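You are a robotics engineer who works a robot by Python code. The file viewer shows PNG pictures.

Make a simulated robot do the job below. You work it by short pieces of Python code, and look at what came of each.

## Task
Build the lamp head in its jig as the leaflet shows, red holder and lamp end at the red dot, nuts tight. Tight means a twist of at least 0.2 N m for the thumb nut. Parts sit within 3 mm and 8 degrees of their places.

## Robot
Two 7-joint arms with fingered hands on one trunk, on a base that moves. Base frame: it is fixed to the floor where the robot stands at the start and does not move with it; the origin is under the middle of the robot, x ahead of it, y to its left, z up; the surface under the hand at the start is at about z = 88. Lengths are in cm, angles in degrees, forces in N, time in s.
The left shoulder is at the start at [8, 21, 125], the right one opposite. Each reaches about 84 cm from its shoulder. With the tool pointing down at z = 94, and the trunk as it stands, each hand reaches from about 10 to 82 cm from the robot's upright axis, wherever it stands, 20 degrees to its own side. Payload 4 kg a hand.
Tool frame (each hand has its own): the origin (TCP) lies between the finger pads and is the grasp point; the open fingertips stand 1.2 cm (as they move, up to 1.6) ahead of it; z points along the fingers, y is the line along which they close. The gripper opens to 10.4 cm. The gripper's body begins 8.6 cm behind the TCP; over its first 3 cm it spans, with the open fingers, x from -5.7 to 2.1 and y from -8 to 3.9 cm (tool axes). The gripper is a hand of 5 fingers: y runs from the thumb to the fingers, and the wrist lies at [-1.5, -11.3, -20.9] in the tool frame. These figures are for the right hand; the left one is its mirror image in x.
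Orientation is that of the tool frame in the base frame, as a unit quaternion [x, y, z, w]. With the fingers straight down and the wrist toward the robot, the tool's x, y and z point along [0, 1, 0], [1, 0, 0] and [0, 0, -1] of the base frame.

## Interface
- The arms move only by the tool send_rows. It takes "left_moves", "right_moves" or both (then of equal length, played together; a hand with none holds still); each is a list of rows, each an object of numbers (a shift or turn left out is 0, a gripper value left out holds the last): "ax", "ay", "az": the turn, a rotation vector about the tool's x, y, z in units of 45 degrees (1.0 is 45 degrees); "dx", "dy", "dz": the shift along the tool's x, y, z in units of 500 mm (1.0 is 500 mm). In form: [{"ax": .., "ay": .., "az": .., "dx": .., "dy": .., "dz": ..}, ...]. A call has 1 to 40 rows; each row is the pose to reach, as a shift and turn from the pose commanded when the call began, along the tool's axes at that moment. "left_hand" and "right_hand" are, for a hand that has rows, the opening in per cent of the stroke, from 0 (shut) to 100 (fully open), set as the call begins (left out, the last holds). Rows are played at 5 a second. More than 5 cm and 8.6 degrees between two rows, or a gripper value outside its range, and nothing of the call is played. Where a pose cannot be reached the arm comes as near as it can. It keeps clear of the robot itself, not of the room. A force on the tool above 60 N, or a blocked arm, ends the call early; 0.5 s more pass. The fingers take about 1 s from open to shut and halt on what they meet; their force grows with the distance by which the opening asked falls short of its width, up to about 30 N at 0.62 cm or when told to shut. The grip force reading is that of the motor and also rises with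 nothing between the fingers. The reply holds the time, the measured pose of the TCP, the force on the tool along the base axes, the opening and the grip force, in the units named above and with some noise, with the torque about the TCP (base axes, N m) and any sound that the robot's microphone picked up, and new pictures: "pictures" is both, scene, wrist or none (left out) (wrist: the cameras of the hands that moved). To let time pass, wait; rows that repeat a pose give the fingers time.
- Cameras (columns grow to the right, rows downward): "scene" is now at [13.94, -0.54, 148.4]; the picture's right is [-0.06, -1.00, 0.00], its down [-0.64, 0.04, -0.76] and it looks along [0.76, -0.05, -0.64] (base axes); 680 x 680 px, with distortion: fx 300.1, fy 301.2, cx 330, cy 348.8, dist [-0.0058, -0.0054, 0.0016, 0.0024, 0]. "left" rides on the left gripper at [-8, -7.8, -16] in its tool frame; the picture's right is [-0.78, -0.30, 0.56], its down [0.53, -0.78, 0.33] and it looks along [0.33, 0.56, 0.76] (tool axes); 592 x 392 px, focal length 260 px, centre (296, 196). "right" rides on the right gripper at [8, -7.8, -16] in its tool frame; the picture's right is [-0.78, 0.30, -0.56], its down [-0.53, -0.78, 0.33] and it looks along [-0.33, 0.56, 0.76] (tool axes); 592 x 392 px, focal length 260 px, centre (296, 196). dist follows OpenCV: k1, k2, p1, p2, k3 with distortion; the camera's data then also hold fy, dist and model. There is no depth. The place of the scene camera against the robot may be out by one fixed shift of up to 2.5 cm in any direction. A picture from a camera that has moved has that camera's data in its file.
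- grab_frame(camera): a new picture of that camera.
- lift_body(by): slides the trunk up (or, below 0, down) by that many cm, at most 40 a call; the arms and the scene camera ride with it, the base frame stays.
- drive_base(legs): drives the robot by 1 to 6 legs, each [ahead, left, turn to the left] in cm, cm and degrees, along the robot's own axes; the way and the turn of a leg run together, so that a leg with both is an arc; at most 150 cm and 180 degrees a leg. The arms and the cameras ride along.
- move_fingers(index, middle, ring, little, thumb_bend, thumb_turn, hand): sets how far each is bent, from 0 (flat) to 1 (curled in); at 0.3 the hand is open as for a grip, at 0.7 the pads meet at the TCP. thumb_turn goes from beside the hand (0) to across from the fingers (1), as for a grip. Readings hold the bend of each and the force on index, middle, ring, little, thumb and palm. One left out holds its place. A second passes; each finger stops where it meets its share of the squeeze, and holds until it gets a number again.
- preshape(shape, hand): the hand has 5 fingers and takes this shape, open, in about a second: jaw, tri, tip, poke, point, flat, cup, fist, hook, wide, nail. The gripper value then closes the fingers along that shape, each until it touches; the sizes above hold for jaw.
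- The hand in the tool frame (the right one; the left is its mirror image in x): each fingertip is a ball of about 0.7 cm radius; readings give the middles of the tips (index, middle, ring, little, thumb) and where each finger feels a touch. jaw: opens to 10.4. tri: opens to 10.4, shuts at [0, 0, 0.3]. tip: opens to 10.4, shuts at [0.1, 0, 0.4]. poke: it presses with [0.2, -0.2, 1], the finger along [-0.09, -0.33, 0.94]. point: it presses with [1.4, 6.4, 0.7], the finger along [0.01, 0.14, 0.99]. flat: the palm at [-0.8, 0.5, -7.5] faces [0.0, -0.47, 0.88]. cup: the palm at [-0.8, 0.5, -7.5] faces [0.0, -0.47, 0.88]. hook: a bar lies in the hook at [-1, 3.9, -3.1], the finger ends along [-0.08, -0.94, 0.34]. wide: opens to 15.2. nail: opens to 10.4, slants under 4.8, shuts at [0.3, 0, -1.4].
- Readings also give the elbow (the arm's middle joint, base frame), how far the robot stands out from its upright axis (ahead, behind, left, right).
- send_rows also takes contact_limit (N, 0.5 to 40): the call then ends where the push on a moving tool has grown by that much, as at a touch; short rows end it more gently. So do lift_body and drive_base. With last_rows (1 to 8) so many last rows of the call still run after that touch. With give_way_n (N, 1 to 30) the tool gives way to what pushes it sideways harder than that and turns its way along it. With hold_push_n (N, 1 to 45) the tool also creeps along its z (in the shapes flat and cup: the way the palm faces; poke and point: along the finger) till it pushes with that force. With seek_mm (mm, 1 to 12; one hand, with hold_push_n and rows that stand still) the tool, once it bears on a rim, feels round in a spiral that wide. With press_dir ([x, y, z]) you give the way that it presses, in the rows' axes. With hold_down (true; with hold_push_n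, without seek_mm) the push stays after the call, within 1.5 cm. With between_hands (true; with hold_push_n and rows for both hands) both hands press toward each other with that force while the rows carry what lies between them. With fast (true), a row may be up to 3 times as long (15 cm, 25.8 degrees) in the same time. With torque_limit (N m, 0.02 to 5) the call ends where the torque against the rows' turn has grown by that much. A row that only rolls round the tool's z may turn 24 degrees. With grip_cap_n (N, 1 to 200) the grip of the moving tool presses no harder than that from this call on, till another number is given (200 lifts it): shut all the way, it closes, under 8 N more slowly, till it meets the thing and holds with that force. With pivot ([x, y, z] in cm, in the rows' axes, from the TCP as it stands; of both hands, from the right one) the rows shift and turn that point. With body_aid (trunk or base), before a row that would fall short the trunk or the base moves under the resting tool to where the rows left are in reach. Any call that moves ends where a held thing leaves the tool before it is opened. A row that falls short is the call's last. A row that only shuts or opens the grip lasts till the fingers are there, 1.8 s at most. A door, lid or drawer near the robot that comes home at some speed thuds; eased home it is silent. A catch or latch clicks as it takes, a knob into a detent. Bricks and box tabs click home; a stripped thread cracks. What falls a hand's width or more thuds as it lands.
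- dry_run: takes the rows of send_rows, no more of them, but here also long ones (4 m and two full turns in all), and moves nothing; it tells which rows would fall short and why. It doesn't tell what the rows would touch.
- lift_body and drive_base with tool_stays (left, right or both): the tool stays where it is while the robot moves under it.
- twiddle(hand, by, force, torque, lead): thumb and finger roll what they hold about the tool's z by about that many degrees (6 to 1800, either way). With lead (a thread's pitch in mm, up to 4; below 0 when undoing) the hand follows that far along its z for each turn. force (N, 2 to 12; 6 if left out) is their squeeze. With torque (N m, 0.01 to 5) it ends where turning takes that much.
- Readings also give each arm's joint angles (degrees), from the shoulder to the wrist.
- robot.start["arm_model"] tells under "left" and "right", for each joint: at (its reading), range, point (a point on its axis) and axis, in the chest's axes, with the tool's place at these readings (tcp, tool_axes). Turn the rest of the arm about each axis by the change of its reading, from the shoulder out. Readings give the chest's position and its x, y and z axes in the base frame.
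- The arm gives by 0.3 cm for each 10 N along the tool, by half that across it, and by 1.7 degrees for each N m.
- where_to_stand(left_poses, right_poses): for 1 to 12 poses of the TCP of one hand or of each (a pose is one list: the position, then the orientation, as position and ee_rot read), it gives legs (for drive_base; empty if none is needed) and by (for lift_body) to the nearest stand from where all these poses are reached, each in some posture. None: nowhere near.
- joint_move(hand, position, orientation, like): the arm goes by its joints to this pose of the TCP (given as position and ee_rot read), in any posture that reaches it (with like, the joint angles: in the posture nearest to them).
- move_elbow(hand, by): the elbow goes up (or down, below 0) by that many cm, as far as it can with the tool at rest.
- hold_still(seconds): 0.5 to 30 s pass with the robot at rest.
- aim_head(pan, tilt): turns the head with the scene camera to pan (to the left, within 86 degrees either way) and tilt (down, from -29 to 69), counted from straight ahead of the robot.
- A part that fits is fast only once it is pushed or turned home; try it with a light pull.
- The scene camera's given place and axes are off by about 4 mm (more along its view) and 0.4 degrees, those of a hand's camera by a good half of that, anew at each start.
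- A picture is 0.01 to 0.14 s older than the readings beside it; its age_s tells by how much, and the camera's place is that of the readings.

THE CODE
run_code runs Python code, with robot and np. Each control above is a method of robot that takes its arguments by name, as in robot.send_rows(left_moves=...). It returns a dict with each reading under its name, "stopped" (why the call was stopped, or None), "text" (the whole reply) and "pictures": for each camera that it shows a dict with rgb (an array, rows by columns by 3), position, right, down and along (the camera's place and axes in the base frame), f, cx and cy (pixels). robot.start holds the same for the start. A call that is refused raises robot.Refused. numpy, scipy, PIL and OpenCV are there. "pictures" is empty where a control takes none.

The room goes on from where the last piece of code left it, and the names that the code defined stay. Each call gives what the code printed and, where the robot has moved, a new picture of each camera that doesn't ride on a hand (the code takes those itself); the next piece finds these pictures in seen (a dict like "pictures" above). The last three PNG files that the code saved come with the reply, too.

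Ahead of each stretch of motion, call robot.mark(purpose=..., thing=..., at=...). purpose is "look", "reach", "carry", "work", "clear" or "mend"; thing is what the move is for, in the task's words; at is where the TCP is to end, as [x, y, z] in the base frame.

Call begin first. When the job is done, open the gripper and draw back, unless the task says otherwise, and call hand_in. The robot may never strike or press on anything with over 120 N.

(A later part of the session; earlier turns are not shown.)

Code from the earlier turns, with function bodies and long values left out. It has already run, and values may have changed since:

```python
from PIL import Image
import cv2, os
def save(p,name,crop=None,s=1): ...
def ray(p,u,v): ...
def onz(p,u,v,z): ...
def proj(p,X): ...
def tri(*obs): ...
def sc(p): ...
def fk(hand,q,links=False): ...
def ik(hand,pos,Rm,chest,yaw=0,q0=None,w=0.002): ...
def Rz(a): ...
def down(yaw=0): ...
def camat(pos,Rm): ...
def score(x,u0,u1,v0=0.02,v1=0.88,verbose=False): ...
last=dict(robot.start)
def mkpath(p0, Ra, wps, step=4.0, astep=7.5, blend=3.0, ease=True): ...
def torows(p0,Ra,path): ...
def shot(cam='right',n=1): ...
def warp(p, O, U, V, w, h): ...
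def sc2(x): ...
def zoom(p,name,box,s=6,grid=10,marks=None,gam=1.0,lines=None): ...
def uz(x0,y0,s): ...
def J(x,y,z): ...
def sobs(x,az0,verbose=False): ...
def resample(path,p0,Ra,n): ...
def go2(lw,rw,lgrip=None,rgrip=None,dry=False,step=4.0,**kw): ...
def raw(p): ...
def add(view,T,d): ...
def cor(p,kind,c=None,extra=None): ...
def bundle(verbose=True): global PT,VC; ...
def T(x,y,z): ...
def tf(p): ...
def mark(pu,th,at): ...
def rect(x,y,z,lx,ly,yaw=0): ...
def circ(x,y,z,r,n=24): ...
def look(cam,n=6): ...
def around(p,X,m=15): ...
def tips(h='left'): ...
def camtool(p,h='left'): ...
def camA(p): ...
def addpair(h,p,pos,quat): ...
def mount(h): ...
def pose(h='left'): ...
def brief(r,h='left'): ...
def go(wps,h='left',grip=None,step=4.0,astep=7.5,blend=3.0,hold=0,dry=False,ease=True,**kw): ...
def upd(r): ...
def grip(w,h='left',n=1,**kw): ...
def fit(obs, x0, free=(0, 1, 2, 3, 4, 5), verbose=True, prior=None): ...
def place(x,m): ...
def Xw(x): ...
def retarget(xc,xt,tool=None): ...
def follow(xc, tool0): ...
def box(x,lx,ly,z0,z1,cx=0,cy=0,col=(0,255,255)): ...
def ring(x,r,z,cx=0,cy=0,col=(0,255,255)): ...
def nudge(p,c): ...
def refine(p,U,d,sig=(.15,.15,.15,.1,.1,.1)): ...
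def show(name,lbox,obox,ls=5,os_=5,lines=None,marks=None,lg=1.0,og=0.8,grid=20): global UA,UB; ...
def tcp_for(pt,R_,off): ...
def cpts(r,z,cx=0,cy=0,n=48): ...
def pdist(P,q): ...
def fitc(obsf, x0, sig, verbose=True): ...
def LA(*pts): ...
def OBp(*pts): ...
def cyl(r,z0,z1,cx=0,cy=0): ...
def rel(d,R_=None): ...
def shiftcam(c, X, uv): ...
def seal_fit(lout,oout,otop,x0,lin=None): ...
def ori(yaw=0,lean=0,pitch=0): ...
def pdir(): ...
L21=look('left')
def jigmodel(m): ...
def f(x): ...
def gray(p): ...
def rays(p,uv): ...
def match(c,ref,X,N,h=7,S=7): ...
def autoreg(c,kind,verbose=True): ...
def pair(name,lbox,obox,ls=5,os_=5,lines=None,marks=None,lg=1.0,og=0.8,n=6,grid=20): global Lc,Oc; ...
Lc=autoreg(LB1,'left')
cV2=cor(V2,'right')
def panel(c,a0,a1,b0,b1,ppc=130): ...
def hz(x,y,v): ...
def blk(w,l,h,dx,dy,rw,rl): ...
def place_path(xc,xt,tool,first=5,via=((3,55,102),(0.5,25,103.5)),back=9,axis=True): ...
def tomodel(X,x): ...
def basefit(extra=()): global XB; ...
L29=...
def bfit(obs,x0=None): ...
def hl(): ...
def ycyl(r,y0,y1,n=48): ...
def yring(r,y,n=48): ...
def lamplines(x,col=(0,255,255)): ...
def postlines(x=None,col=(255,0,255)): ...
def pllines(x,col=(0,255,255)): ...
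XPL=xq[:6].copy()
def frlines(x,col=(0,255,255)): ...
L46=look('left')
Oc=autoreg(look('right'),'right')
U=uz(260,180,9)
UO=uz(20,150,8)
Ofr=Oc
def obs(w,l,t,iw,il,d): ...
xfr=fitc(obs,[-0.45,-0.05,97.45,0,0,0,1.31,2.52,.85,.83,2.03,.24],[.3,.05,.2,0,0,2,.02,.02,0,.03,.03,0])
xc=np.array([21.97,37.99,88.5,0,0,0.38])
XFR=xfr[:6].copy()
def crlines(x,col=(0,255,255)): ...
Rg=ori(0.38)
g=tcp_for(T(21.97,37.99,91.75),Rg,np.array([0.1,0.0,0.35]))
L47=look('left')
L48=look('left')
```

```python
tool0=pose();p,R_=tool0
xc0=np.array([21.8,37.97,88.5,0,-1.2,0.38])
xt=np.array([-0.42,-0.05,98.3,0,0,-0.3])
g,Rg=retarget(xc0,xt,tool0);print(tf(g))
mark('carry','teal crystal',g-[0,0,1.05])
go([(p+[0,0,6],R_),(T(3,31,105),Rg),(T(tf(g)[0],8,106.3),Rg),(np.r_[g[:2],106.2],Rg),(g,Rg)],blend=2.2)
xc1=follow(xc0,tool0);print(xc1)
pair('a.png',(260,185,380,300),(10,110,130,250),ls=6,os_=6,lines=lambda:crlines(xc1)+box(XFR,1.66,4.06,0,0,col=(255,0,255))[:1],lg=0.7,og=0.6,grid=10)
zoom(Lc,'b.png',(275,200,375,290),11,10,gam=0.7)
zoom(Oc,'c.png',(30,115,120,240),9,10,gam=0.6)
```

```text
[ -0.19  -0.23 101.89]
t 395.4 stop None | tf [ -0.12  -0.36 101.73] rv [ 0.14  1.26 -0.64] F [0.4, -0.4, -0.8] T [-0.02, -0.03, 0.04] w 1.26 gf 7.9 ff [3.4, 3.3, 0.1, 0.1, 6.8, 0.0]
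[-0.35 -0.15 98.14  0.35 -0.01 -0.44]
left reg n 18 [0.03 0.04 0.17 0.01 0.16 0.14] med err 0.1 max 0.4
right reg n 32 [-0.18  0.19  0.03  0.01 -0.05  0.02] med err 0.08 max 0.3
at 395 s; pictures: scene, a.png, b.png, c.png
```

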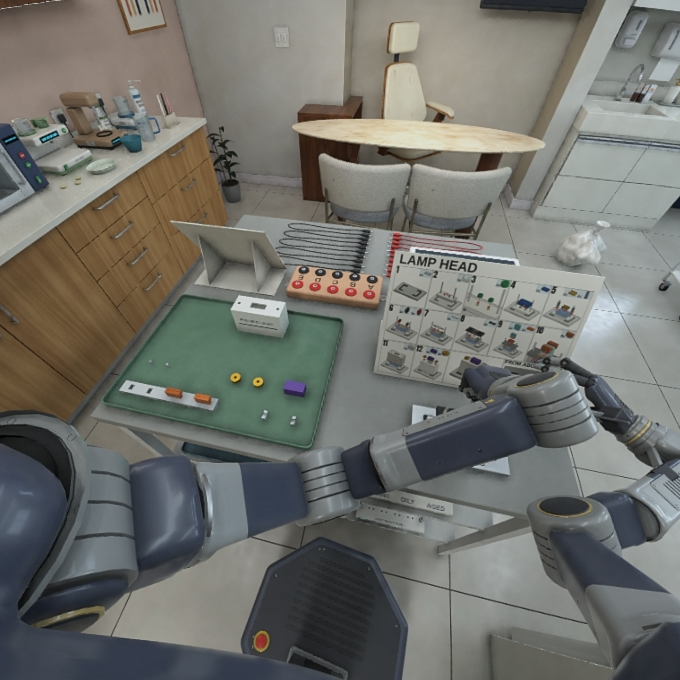

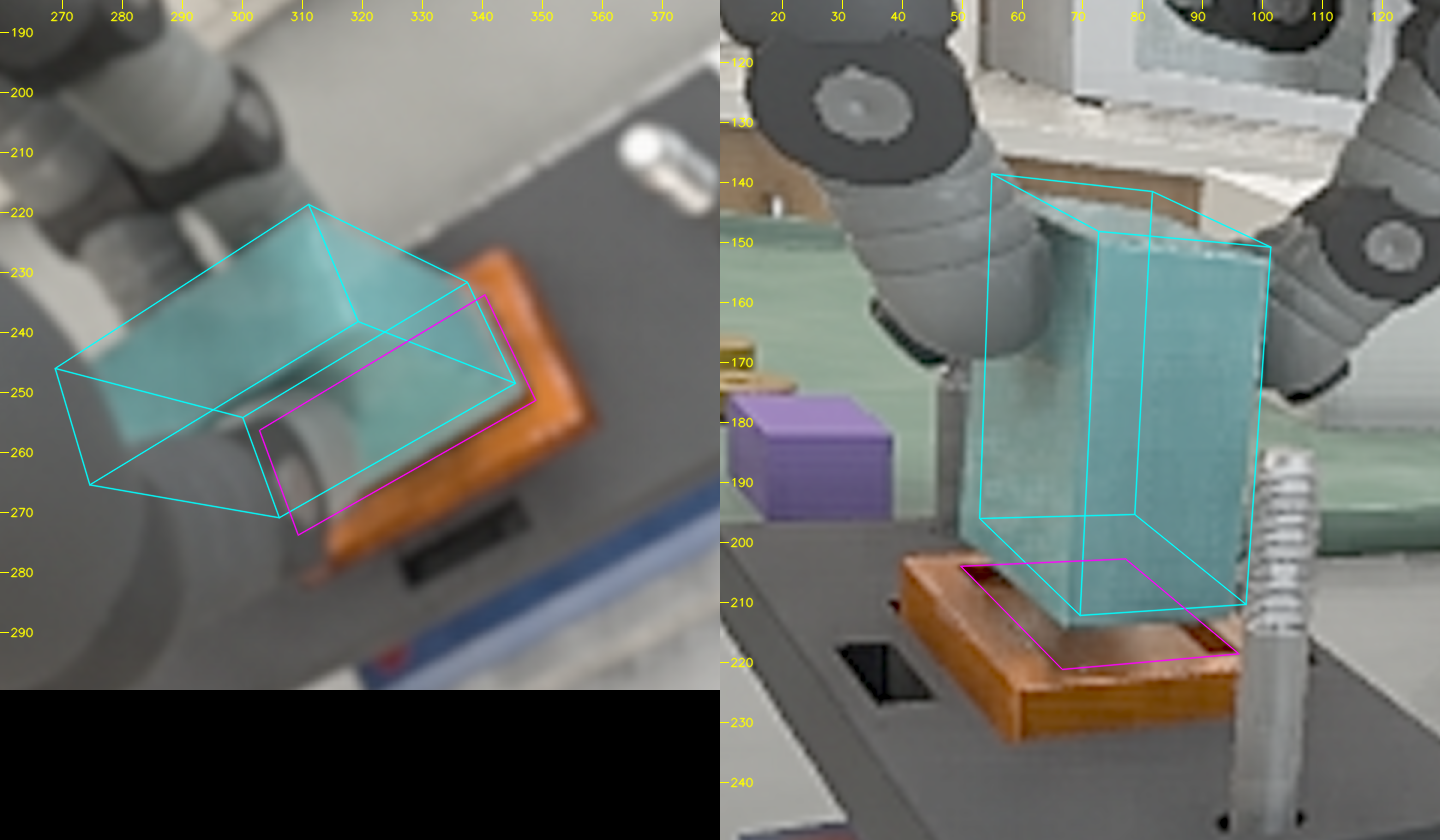

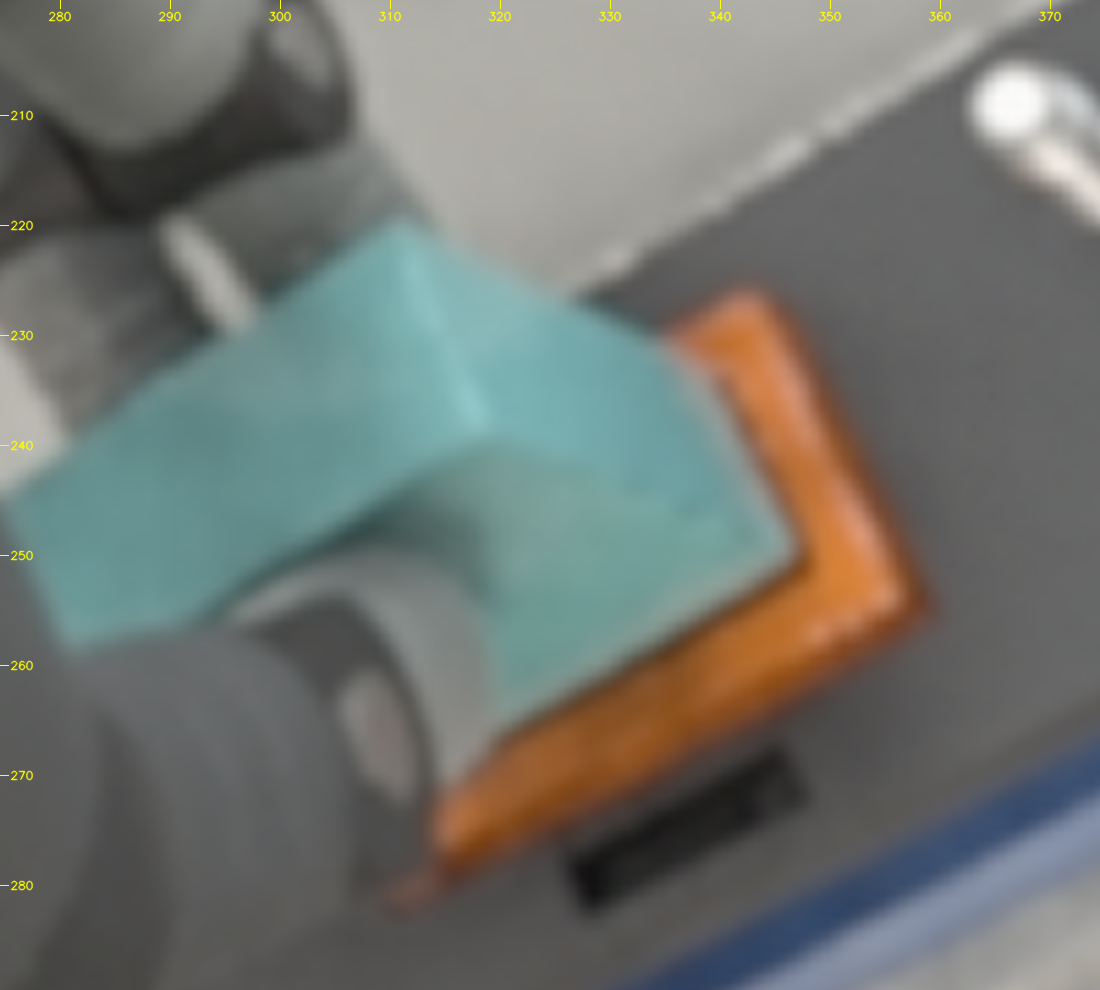

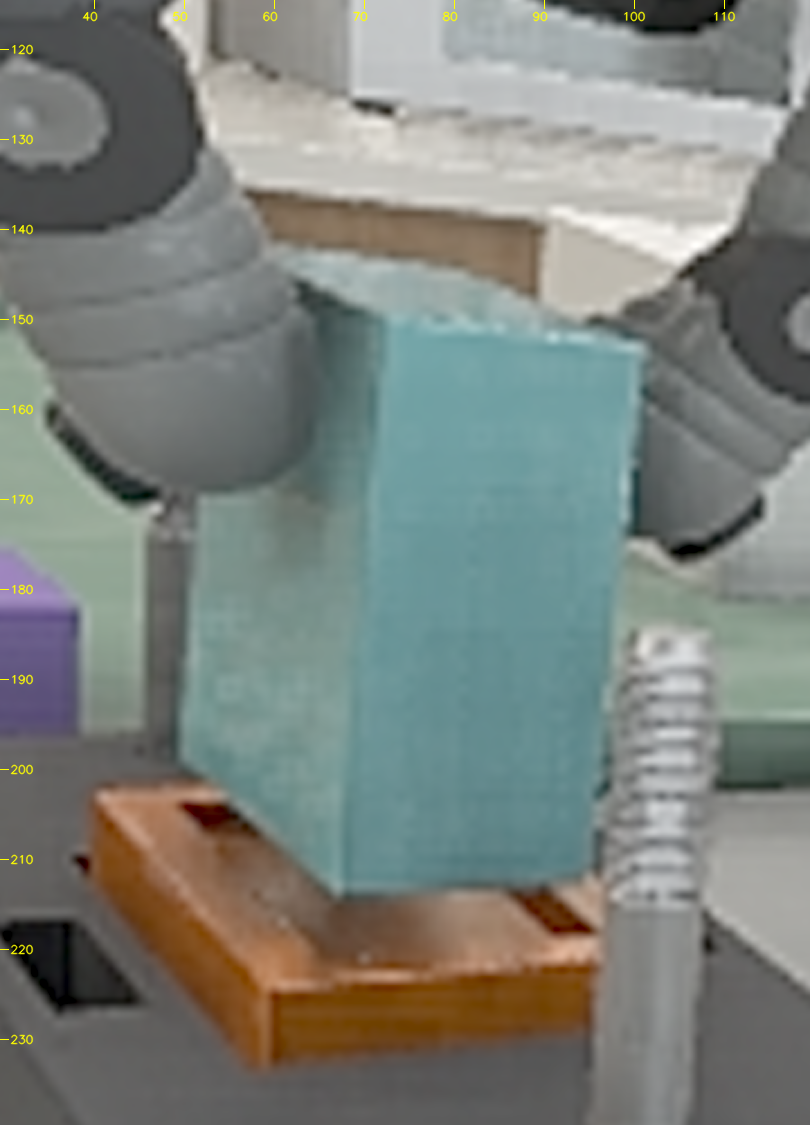

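```python
U=uz(275,200,11);UO=uz(30,115,9)
def obs(w,l,h):
    return [(Lc,[[w,-l,h],[-w,-l,h],[-w,-l,0]],[U(*q) for q in[(403,211),(488,432),(803,560)]],'p'),
      (Lc,[[w,-l,h],[w,l,h]],[U(250,322),U(40,470)],'c'),(Lc,[[-w,-l,0],[-w,l,0]],[U(650,642),U(520,716)],'c'),(Lc,[[w,-l,0],[-w,-l,0]],[U(725,405),U(770,490)],'c'),(Lc,[[w,-l,0],[w,-l,h]],[U(500,262),U(640,330)],'c'),
      (Oc,[[-w,-l,h],[w,-l,h],[-w,-l,0],[w,-l,0],[-w,l,0]],[UO(*q) for q in[(388,318),(647,347),(339,896),(592,882),(178,760)]],'p'),
      (Oc,[[-w,l,0],[-w,l,h]],[UO(185,650),UO(195,520)],'c'),(Oc,[[-w,l,h],[w,l,h]],[UO(300,247),UO(420,260)],'c'),(Oc,[[w,-l,0],[w,-l,h]],[UO(632,500),UO(603,750)],'c')]
xf=fitc(obs,np.r_[xc1,.78,1.98,4.35],[.5,.5,.5,5,5,3,.05,.05,.1])
def obs(w,l,t,iw,il,d):
    return [(Lc,[[w,-l,0],[-w,-l,0]],[U(757,287),U(910,603)],'p'),(Lc,[[-w,-l,0],[-w,l,0]],[U(700,715),U(470,845)],'c'),
     (Oc,[[-w,-l,0],[-w,l,0],[-iw,il,0]],[UO(268,990),UO(92,790),UO(178,802)],'p'),(Oc,[[-w,-l,0],[w,-l,0]],[UO(430,978),UO(580,963)],'c'),
     (Ofr,[[-w,-l,0],[-w,l,0],[w,l,0],[iw,il,0],[-iw,il,0],[-iw,-il,0]],[uz(20,150,8)(*q) for q in[(322,603),(160,420),(500,407),(462,427),(245,438),(380,575)]],'p')]
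xfr=fitc(obs,np.r_[XFR,1.3,2.52,.85,.83,2.03,.24],[.3,.3,.2,0,0,2,.02,.02,0,.03,.03,0])
```

```text
fit [-0.5  -0.19 97.96 -0.79  1.92  0.56  0.79  1.97  4.36] 
 sd [0.01 0.04 0.02 0.31 0.23 0.35 0.01 0.04 0.02] 
 res [[0.0, 0.5, 0.6, -0.3, -0.3, -0.6], [-0.1, -0.4], [0.0, 0.3], [0.2, -0.1], [0.2, 0.3], [-0.1, -0.2, -0.0, -0.2, -0.1, 0.0, 0.0, 0.2, -0.0, -0.3], [-0.1, -0.0], [-0.1, -0.3], [0.1, -0.3]]
fit [-0.44 -0.1  97.5   0.    0.   -0.45  1.3   2.54  0.85  0.82  2.03  0.24] 
 sd [0.01 0.04 0.02 0.   0.   0.2  0.01 0.02 0.   0.01 0.02 0.  ] 
 res [[0.1, 0.1, -0.0, -0.8], [-0.4, -0.6], [0.1, -0.0, -0.5, 0.0, 0.4, 0.2], [0.4, 0.3], [-0.1, -0.0, -0.1, 0.6, 0.4, 0.5, -0.1, 0.0, -0.2, -0.1, -0.2, 0.1]]
at 395 s; pictures: none, as the robot has not moved
```

```python
XFR=xfr[:6].copy();tool1=pose();xcf=xf[:6].copy()
g1,R1=retarget(xcf,[-0.44,-0.1,97.72,0,0,-0.45],tool1)
g2,R2=retarget(xcf,[-0.44,-0.1,97.1,0,0,-0.45],tool1)
go([(g1,R1),(g2,R2)],step=0.14,astep=0.7,blend=0.05,ease=False,contact_limit=2.5)
xc2=follow(xcf,tool1);print(xc2,last.get('left_touch'))
def crlines(x,col=(0,255,255)):return box(x,1.58,3.95,0,4.35,col=col)
xs=np.array([-0.44,-0.1,97.25,0,0,-0.45])
pair('a.png',(285,205,365,285),(30,140,120,240),ls=9,os_=9,lines=lambda:crlines(xs)+box(XFR,1.66,4.06,0,0,col=(255,0,255))[:1],lg=0.7,og=0.6,grid=10)
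```

```text
t 397.3 stop None | tf [ -0.31  -0.2  101.03] rv [ 0.82 -0.54 -1.18] F [-0.7, -0.9, 1.3] T [0.02, -0.02, 0.0] w 1.27 gf 8.3 ff [3.4, 3.5, 0.1, 0.0, 7.3, 0.0]
[-0.57  0.01 97.25 -0.13  0.12  0.01] [[-0.82, 0.52, 0.45], [0.88, 0.64, 0.44], None, None, [-0.03, -0.93, 0.32]]
left reg n 18 [0.09 0.06 0.1  0.07 0.06 0.18] med err 0.13 max 0.6
right reg n 32 [-0.18  0.2   0.02  0.01 -0.05  0.02] med err 0.09 max 0.3
at 397 s; pictures: scene, a.png
```

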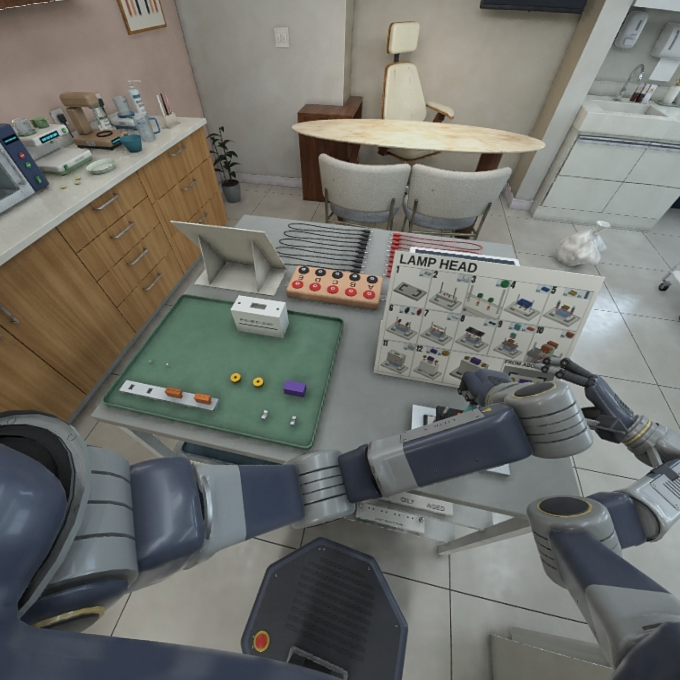

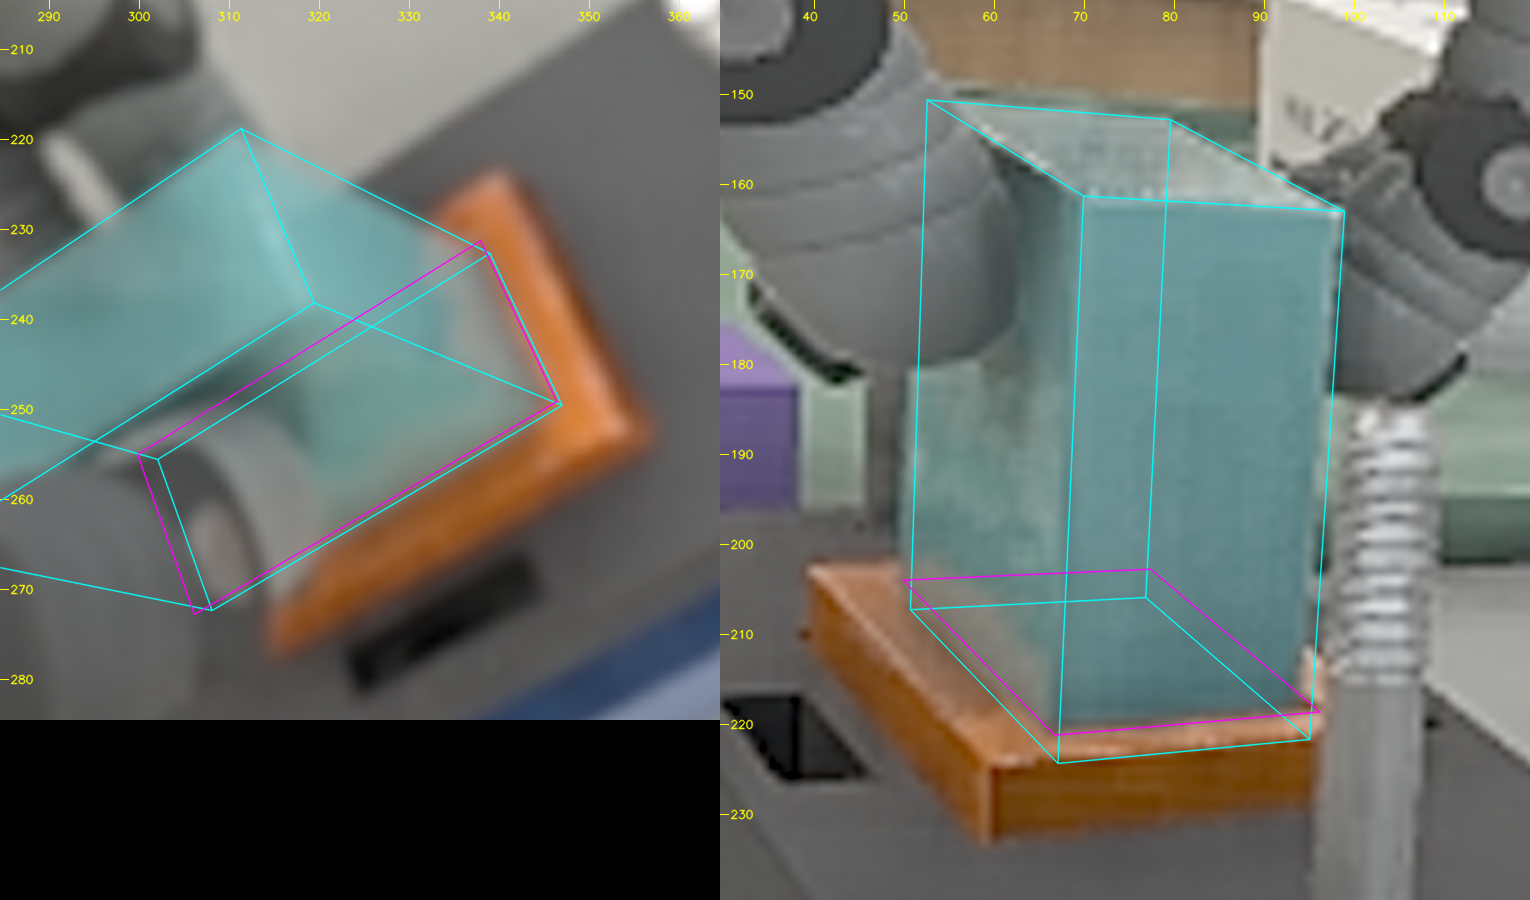

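```python
ims=[]
for nm,cp in (('A',T(-4.5,57.65,91)),('B',T(-4.5,65.07,91))):
    for k in ['L%d'%i for i in range(3,49)]:
        if k not in globals():continue
        c=globals()[k];uv=proj(c,np.array([cp]))[0];d=cp-np.array(c['position'])
        if 20<uv[0]<572 and 20<uv[1]<372 and d@np.array(c['along'])>0 and np.linalg.norm(d)<40:
            print(nm,k,uv.round(),np.linalg.norm(d).round(1),tf(np.array(c['position'])))
            im=zoom(c,None,(int(uv[0])-35,int(uv[1])-35,int(uv[0])+35,int(uv[1])+35),4,0);cv2.putText(im,nm+k,(5,20),0,0.6,(255,255,0),2);ims.append(im)
n=len(ims);W=6
while len(ims)%W:ims.append(ims[0]*0)
Image.fromarray(np.vstack([np.hstack(ims[i:i+W]) for i in range(0,len(ims),W)])).save('a.png')
Image.fromarray(panel(cV2,0.8,1.0,0.33,0.66,130)).save('b.png')
```

```text
A L11 [400. 338.] 20.7 [ -4.57  52.21 110.97]
A L12 [376. 352.] 15.4 [ -4.5   52.32 105.46]
A L13 [376. 352.] 15.4 [ -4.52  52.32 105.49]
A L14 [383. 345.] 16.6 [ -4.7   52.36 106.76]
A L15 [395. 342.] 18.7 [ -4.61  52.39 108.96]
A L16 [388. 345.] 16.2 [ -4.45  52.75 106.46]
A L17 [372. 356.] 13.5 [ -4.44  52.8  103.57]
A L18 [398. 349.] 16.8 [ -4.21  52.92 107.12]
A L19 [471. 316.] 12.4 [ -4.44  52.54 102.27]
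A L20 [436. 327.] 10.1 [-4.5  52.5  99.63]
A L21 [480. 304.] 13.2 [ -4.66  52.58 103.2 ]
A L29 [501. 150.] 22.6 [-12.33  64.32 111.11]
A L30 [506. 115.] 19.0 [-12.48  64.29 106.92]
A L36 [195. 327.] 34.1 [-12.61  28.5  106.7 ]
A L37 [158. 331.] 32.0 [-12.42  28.95 102.64]
A L38 [157. 332.] 31.8 [-12.36  29.03 102.54]
B L19 [345. 364.] 16.9 [ -4.44  52.54 102.27]
B L21 [358. 353.] 17.5 [ -4.66  52.58 103.2 ]
B L26 [476. 315.] 22.4 [ -4.41  64.28 113.42]
B L27 [467. 309.] 17.3 [ -4.83  64.32 108.29]
B L28 [565. 277.] 20.8 [ -4.54  69.45 111.31]
B L29 [401. 208.] 21.6 [-12.33  64.32 111.11]
B L30 [386. 189.] 17.8 [-12.48  64.29 106.92]
B L31 [467. 165.] 21.1 [-12.3   69.39 110.16]
B L32 [458. 143.] 18.5 [-12.63  69.05 107.08]
B L33 [455. 138.] 18.8 [-13.1   69.19 107.21]
B L34 [463. 160.] 21.3 [-12.87  69.42 110.08]
B L35 [463. 154.] 19.9 [-12.44  69.19 108.78]
B L37 [130. 354.] 38.8 [-12.42  28.95 102.64]
B L38 [129. 355.] 38.6 [-12.36  29.03 102.54]
at 397 s; pictures: a.png, b.png
```

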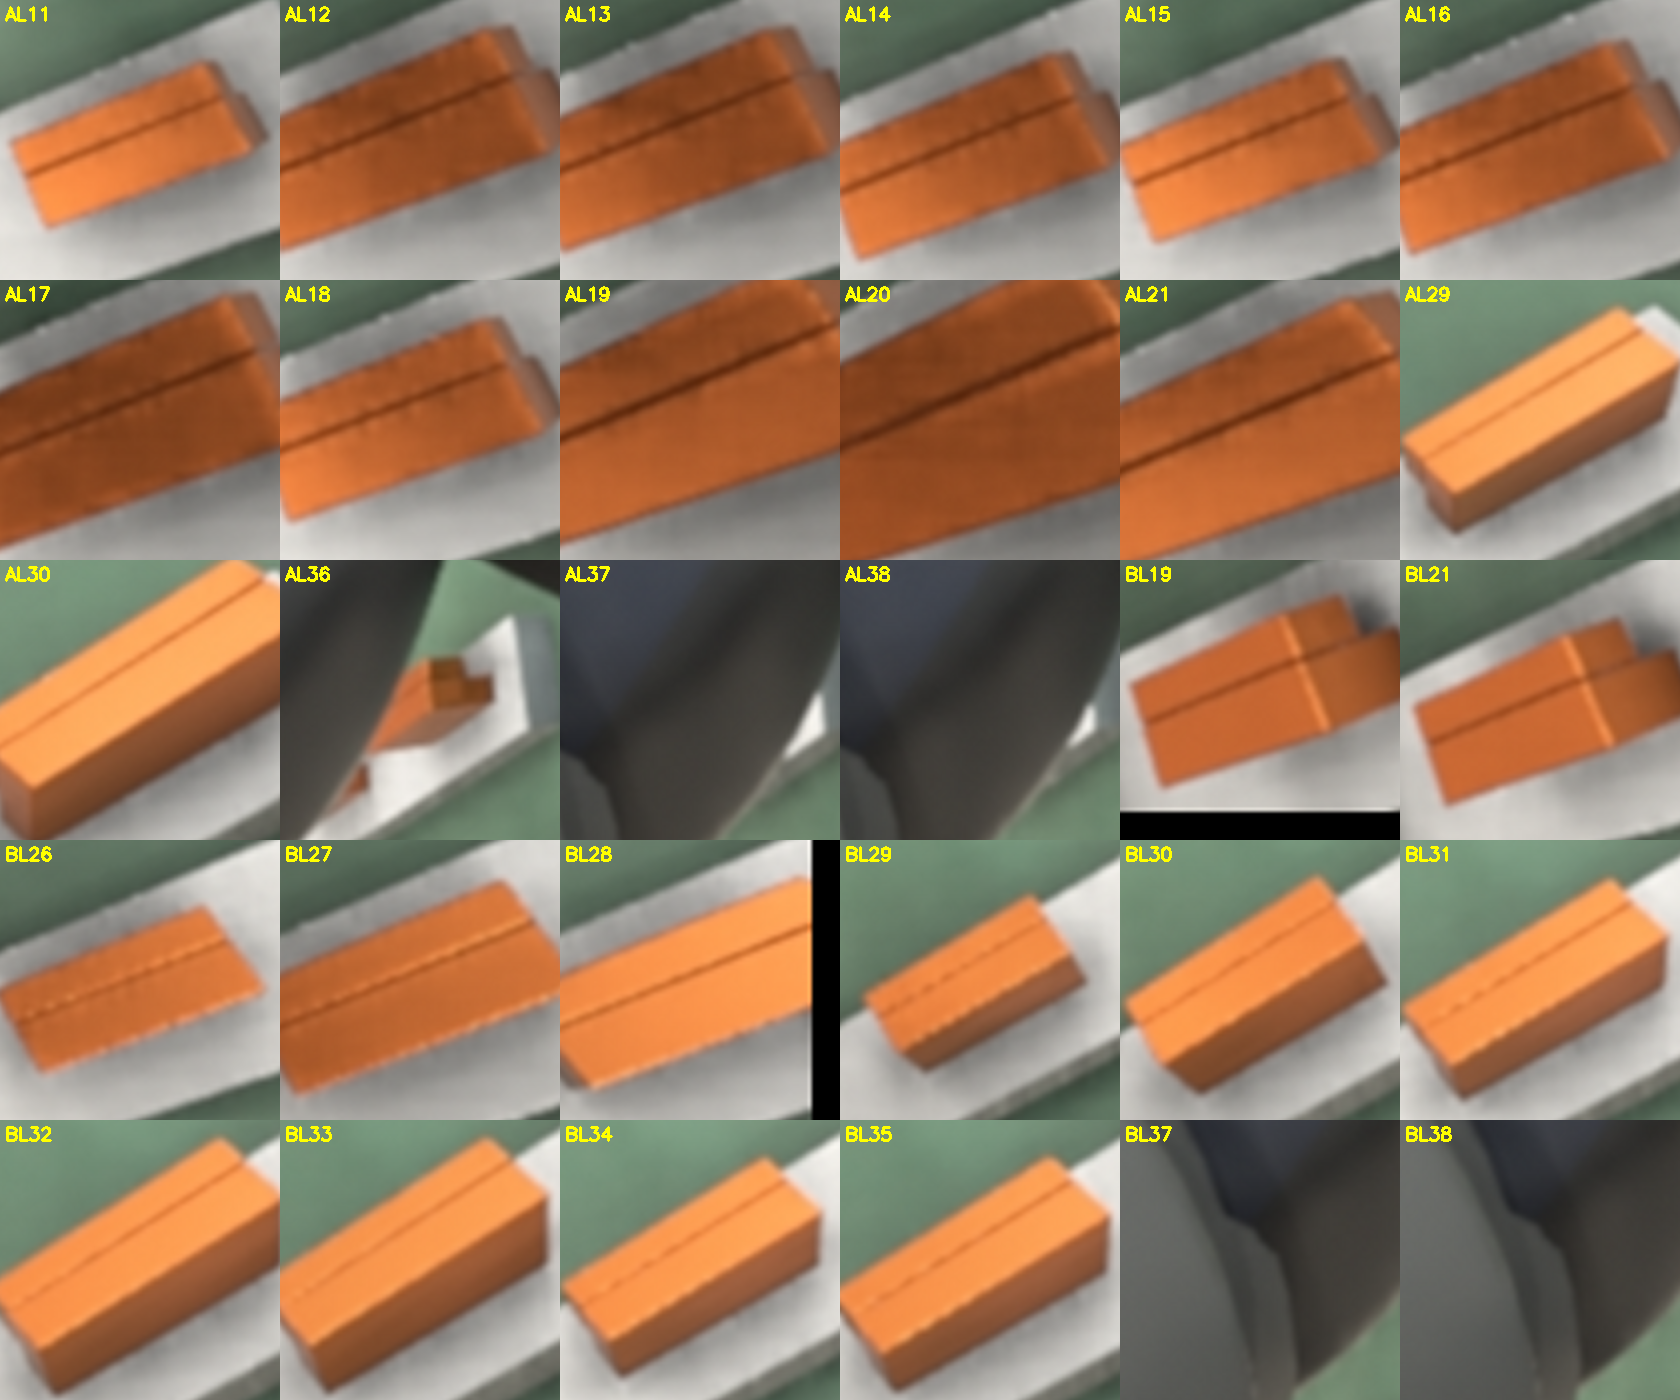

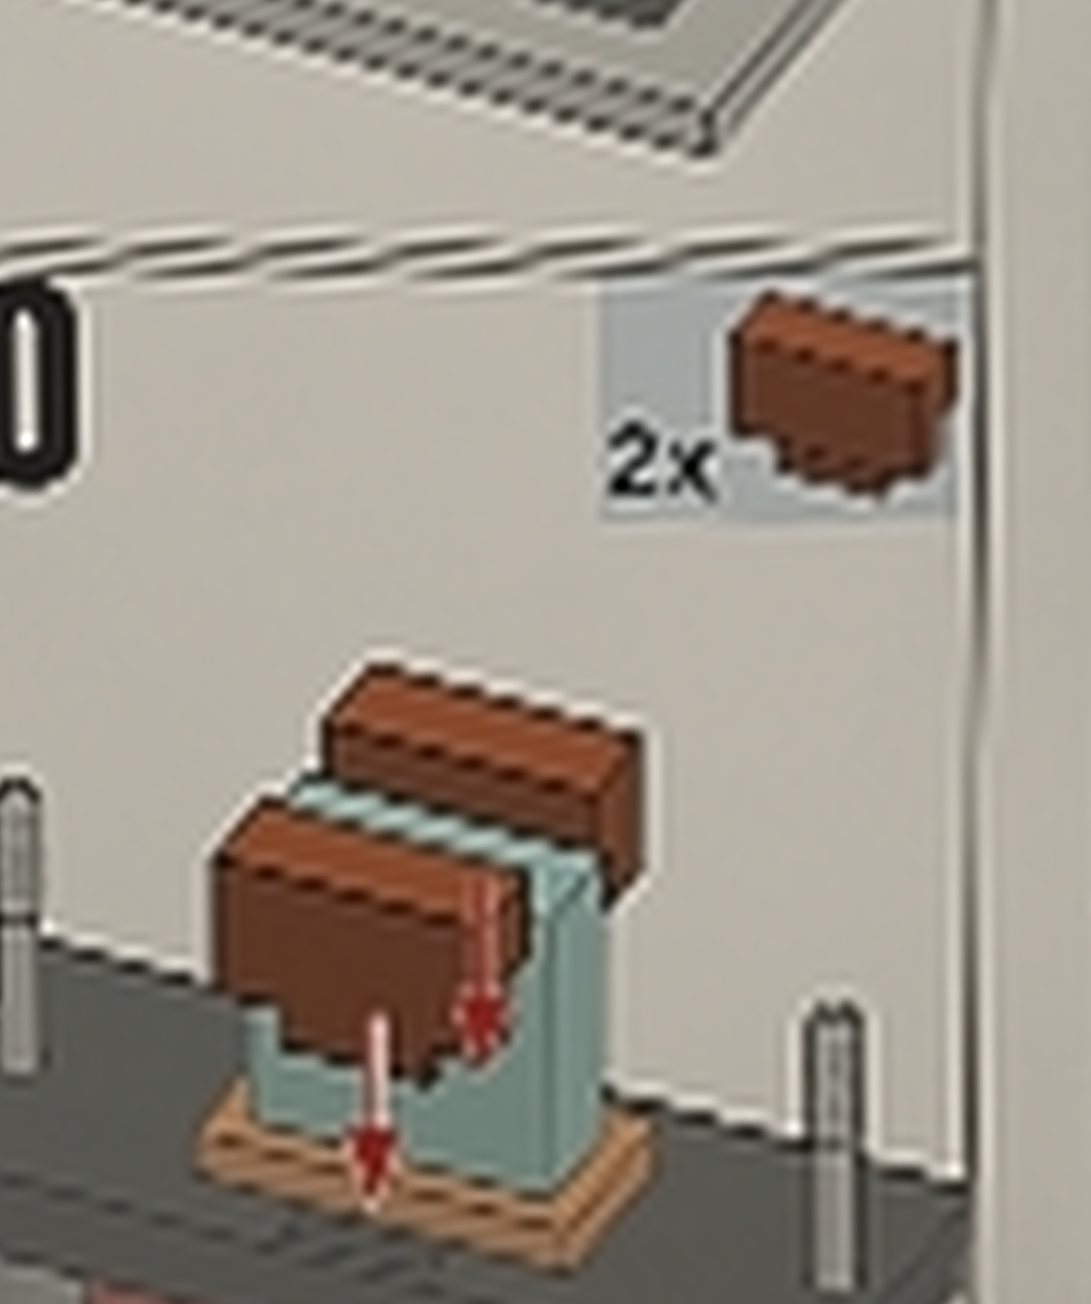

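```python
zoom(L21,'a.png',(310,300,410,392),10,10,gam=0.8)
zoom(L29,'b.png',(360,100,550,250),7,10,gam=0.9)
p,R_=pose()
for yaw in(-90,90):
  for lean in (0,):
    Rg=ori(yaw)
    go([(p+[0,0,4],R_),(T(-2,25,105),ori(yaw/2)),(T(-4.5,57.65,97),Rg),(T(-4.5,57.65,91.7),Rg)],dry=True,step=5,astep=8)
```

```text
16 every row is in reach
left fingertips at the last pose, as now bent (base frame): [[52.5, 22.2, 91.2], [54.2, 22.0, 91.2], [55.9, 23.3, 98.3], [57.1, 23.4, 98.7], [53.6, 24.7, 91.5]]
16 every row is in reach
left fingertips at the last pose, as now bent (base frame): [[54.3, 24.2, 91.3], [52.7, 24.4, 91.3], [50.9, 23.1, 98.2], [49.7, 23.0, 98.6], [53.3, 21.7, 91.4]]
at 397 s; pictures: scene, a.png, b.png
```

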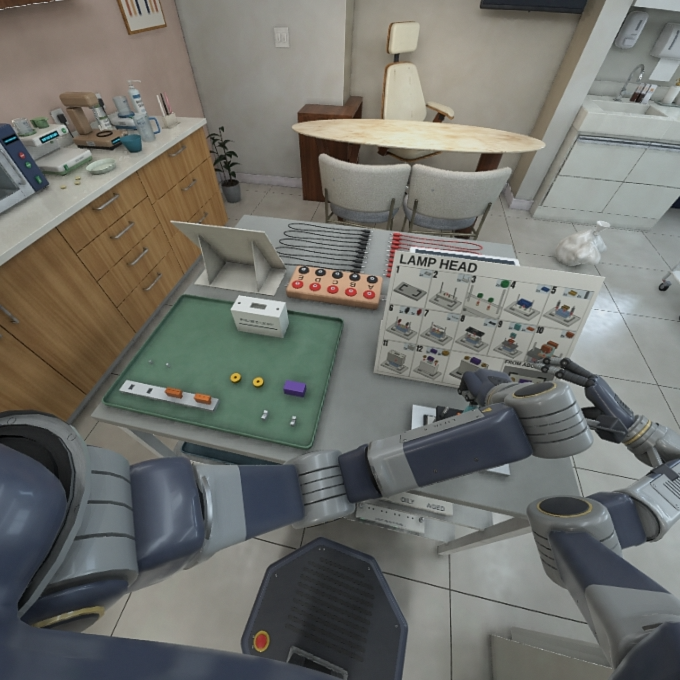

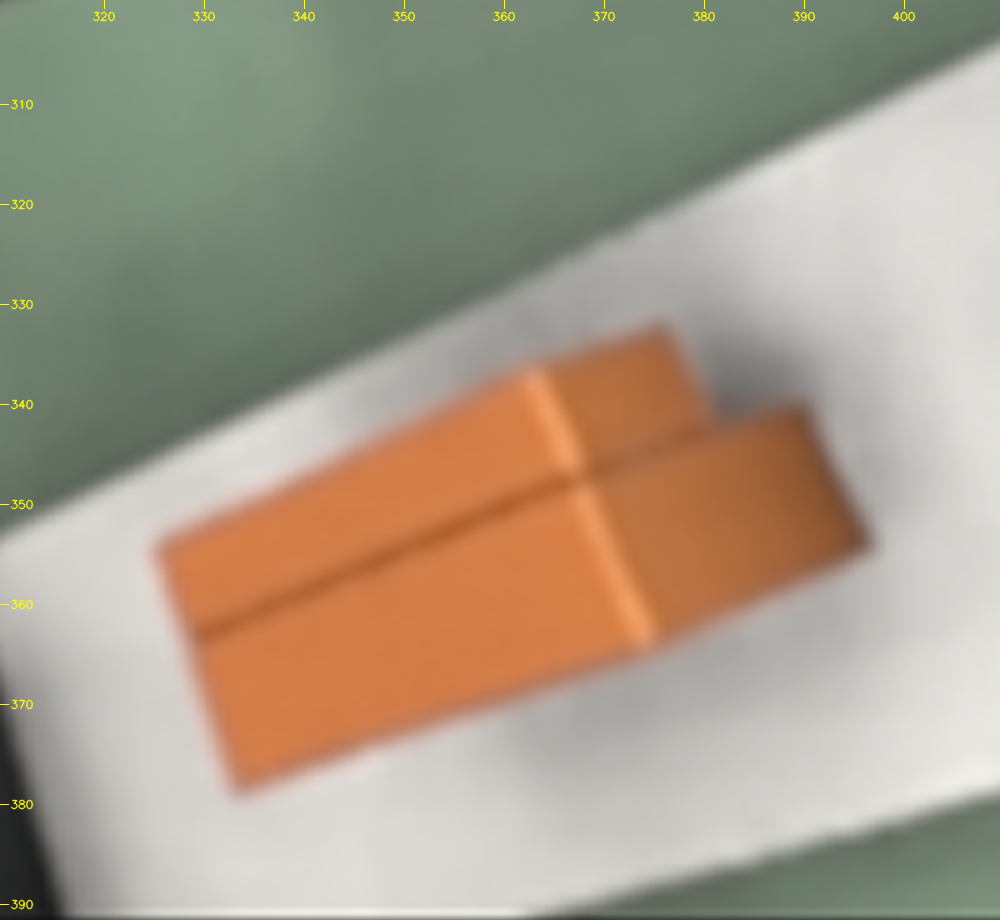

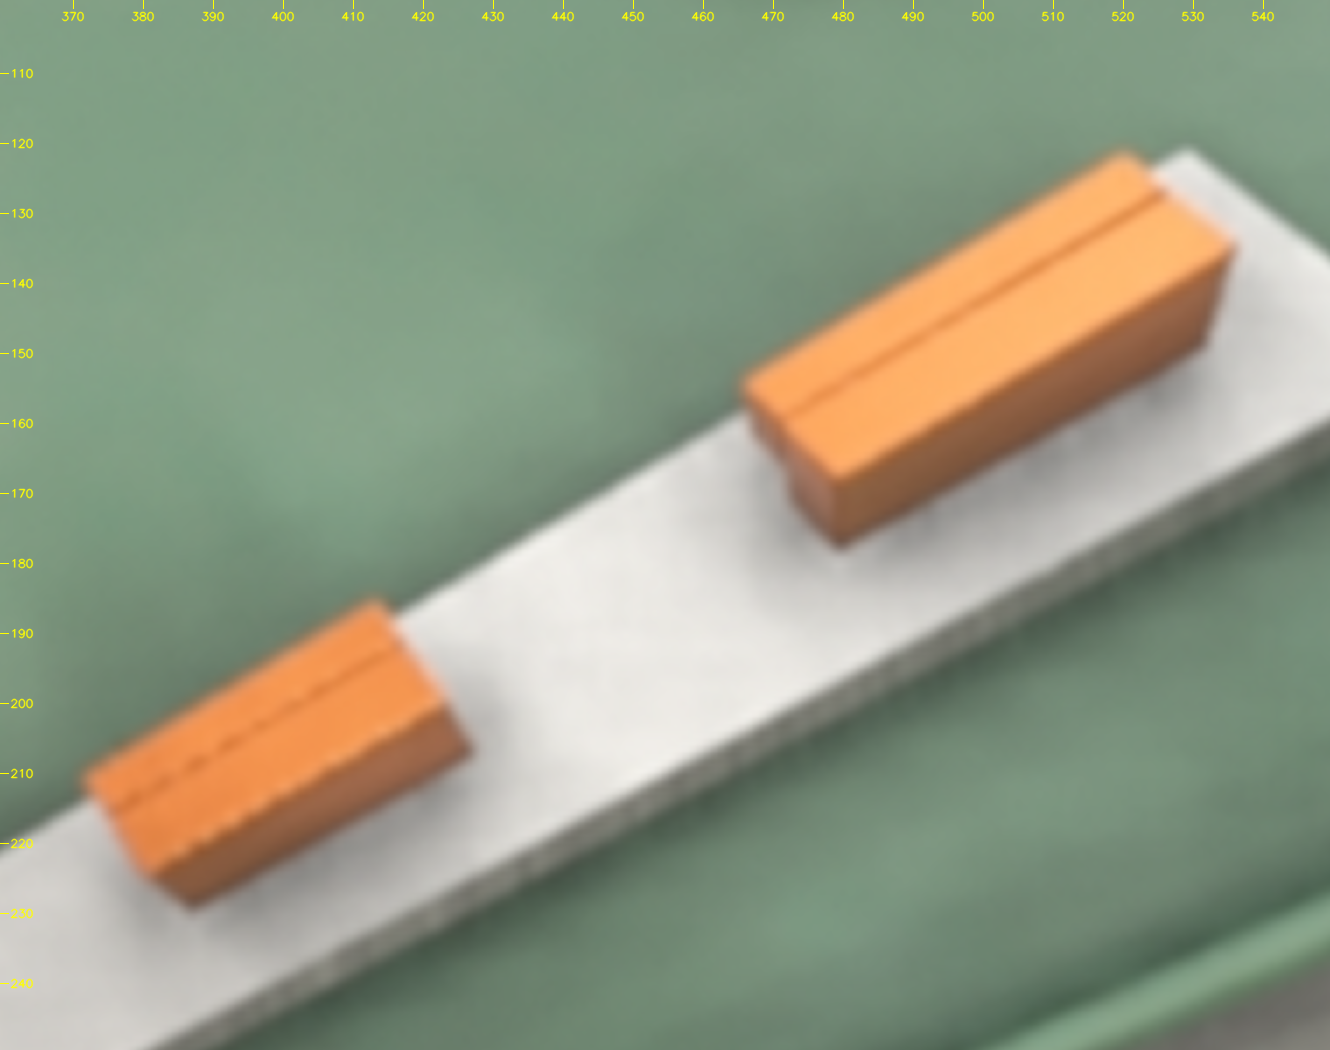

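```python
U=uz(310,300,10);U2=uz(360,100,7)
def obs(a,b,h,hl,l):
    return [(L21,[[b,l,h],[-a,l,h],[b,-l,h],[-a,-l,h],[b,-l,hl],[a,-l,hl],[a,-l,0],[-a,-l,0],[a,l,h],[a,-l,h]],[U(*q) for q in[(150,547),(234,801),(533,363),(657,643),(668,322),(720,421),(806,397),(877,548),(185,641),(578,478)]],'p'),
            (L29,[[b,l,h],[-a,l,h],[b,-l,h],[-a,-l,h],[-a,-l,0],[-a,l,0]],[U2(*q) for q in[(79,779),(148,873),(377,594),(445,700),(476,751),(191,912)]],'p')]
xB=fitc(obs,[-4.8,65.07,89.72,0,0,0,.45,1.0,2.1,1,1.95],[1,1,0,0,0,3,.3,.3,.5,.5,.3])
def obs(a,b,h,hl,l):
    return [(L29,[[b,l,h],[-a,l,h],[b,-l,h],[-a,-l,h],[-a,-l,0],[-a,l,0],[a,l,0]],[U2(*q) for q in[(739,383),(838,478),(1124,148),(1241,243),(1208,345),(839,552),(787,497)]],'p')]
xA=fitc(obs,np.r_[-4.8,57.65,89.72,0,0,0,xB[6:]],[1,1,0,0,0,3,0,0,0,0,0])
```

```text
fit [-4.79 65.27 89.72  0.    0.    0.03  0.37  0.92  2.    0.83  1.74] 
 sd [0.01 0.02 0.   0.   0.   0.29 0.01 0.02 0.03 0.03 0.01] 
 res [[0.1, -0.8, -0.1, -1.4, -0.4, 0.1, -1.2, -0.2, 0.2, -0.4, -0.2, 0.4, 0.3, -0.6, 0.2, -0.9, -0.1, 0.1, -0.1, -0.0], [1.7, 0.7, -0.2, 1.0, 0.1, 2.8, 0.4, 1.3, 0.5, 2.1, 1.0, 1.3]]
fit [-4.65 57.72 89.72  0.    0.   -0.16  0.37  0.92  2.    0.83  1.74] 
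 sd [0.02 0.02 0.   0.   0.   0.43 0.   0.   0.   0.   0.  ] 
 res [[1.5, -0.9, 0.2, -1.2, -0.2, 1.0, -0.9, 0.3, -0.8, 0.7, 0.3, -0.4, 0.8, 0.1]]
at 397 s; pictures: none, as the robot has not moved
```

```python
p,R_=pose()
mark('clear','teal crystal',p+[0,0,4])
grip(3.2,n=2)
go([(p+[0,0,3.0],R_),(T(-0.5,5,105),R_)],step=2.5,blend=1.2)
xA=np.array([-4.72,57.72,89.72,0,0,0]);xB=np.array([-4.76,65.25,89.72,0,0,0])
CL=dict(a=.38,b=.93,h=2.0,hl=.85,l=1.75)
def cllines(x,col=(0,255,255)):
    return box(x,.76,3.5,0,2.0,col=col)+box(x,.55,3.5,.85,2.0,.655,0,col)+box(x,.3,1.9,-.6,0,col=(255,255,0))
RA=ori(-90,12);TP=np.array([0,0,0.35])
g=tcp_for(place(xA,[[0.12,0,1.4]])[0],RA,TP)
mark('reach','orange clamp (front)',g)
go([(T(-3,30,104),ori(-45,6)),(T(-5.2,54,98.5),RA),(g-RA[:,2]*3.5,RA)],blend=5)
r=upd(robot.preshape(shape='tip',hand='left'));brief(r)
L49=look('left')
zoom(L49,'a.png',(250,180,380,310),8,10,lines=cllines(xA)+cllines(xB))
Oc=autoreg(look('right'),'right');Ocr=Oc;zoom(Oc,'b.png',(0,140,160,290),7,20,lines=crlines(xs)+pllines(XPL+[0.1,0,0,0,0,0],(255,0,255)),gam=0.6)
```

```text
t 398.8 stop None | tf [ -0.23  -0.33 100.85] rv [ 0.77 -0.43 -1.13] F [-0.5, -0.3, 0.0] T [-0.01, 0.01, 0.01] w 3.32 gf 0.0 ff [0.0, 0.0, 0.0, 0.0, 0.0, 0.1]
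   tips [[-0.81, 2.2, 0.38], [0.9, 2.28, 0.42], [2.51, -0.7, -5.57], [3.56, -0.76, -6.31], [-0.09, -2.34, 0.29]] 
   touch None
t 400.2 stop None | tf [ -0.6    5.18 105.18] rv [ 0.99 -0.95 -1.71] F [0.1, -0.3, -0.4] T [-0.01, 0.02, -0.01] w 3.29 gf 0.0 ff [0.0, 0.0, 0.0, 0.0, 0.0, 0.1]
t 404.8 stop None | tf [-5.8  57.5  94.85] rv [  9.09  -9.09 -89.23] F [0.1, -0.3, -1.1] T [0.02, 0.0, 0.0] w 3.29 gf 0.0 ff [0.0, 0.1, 0.0, 0.1, 0.0, 0.0]
t 405.7 stop None | tf [-5.79 57.49 94.85] rv [  9.1   -9.11 -89.25] F [-0.1, 0.0, -0.1] T [0.03, -0.02, -0.04] w 9.21 gf 0.0 ff [0.0, 0.1, 0.0, 0.0, 0.1, 0.1]
right reg n 32 [-0.1   0.21  0.01 -0.15 -0.08 -0.01] med err 0.04 max 0.3
at 406 s; pictures: scene, a.png, b.png
```

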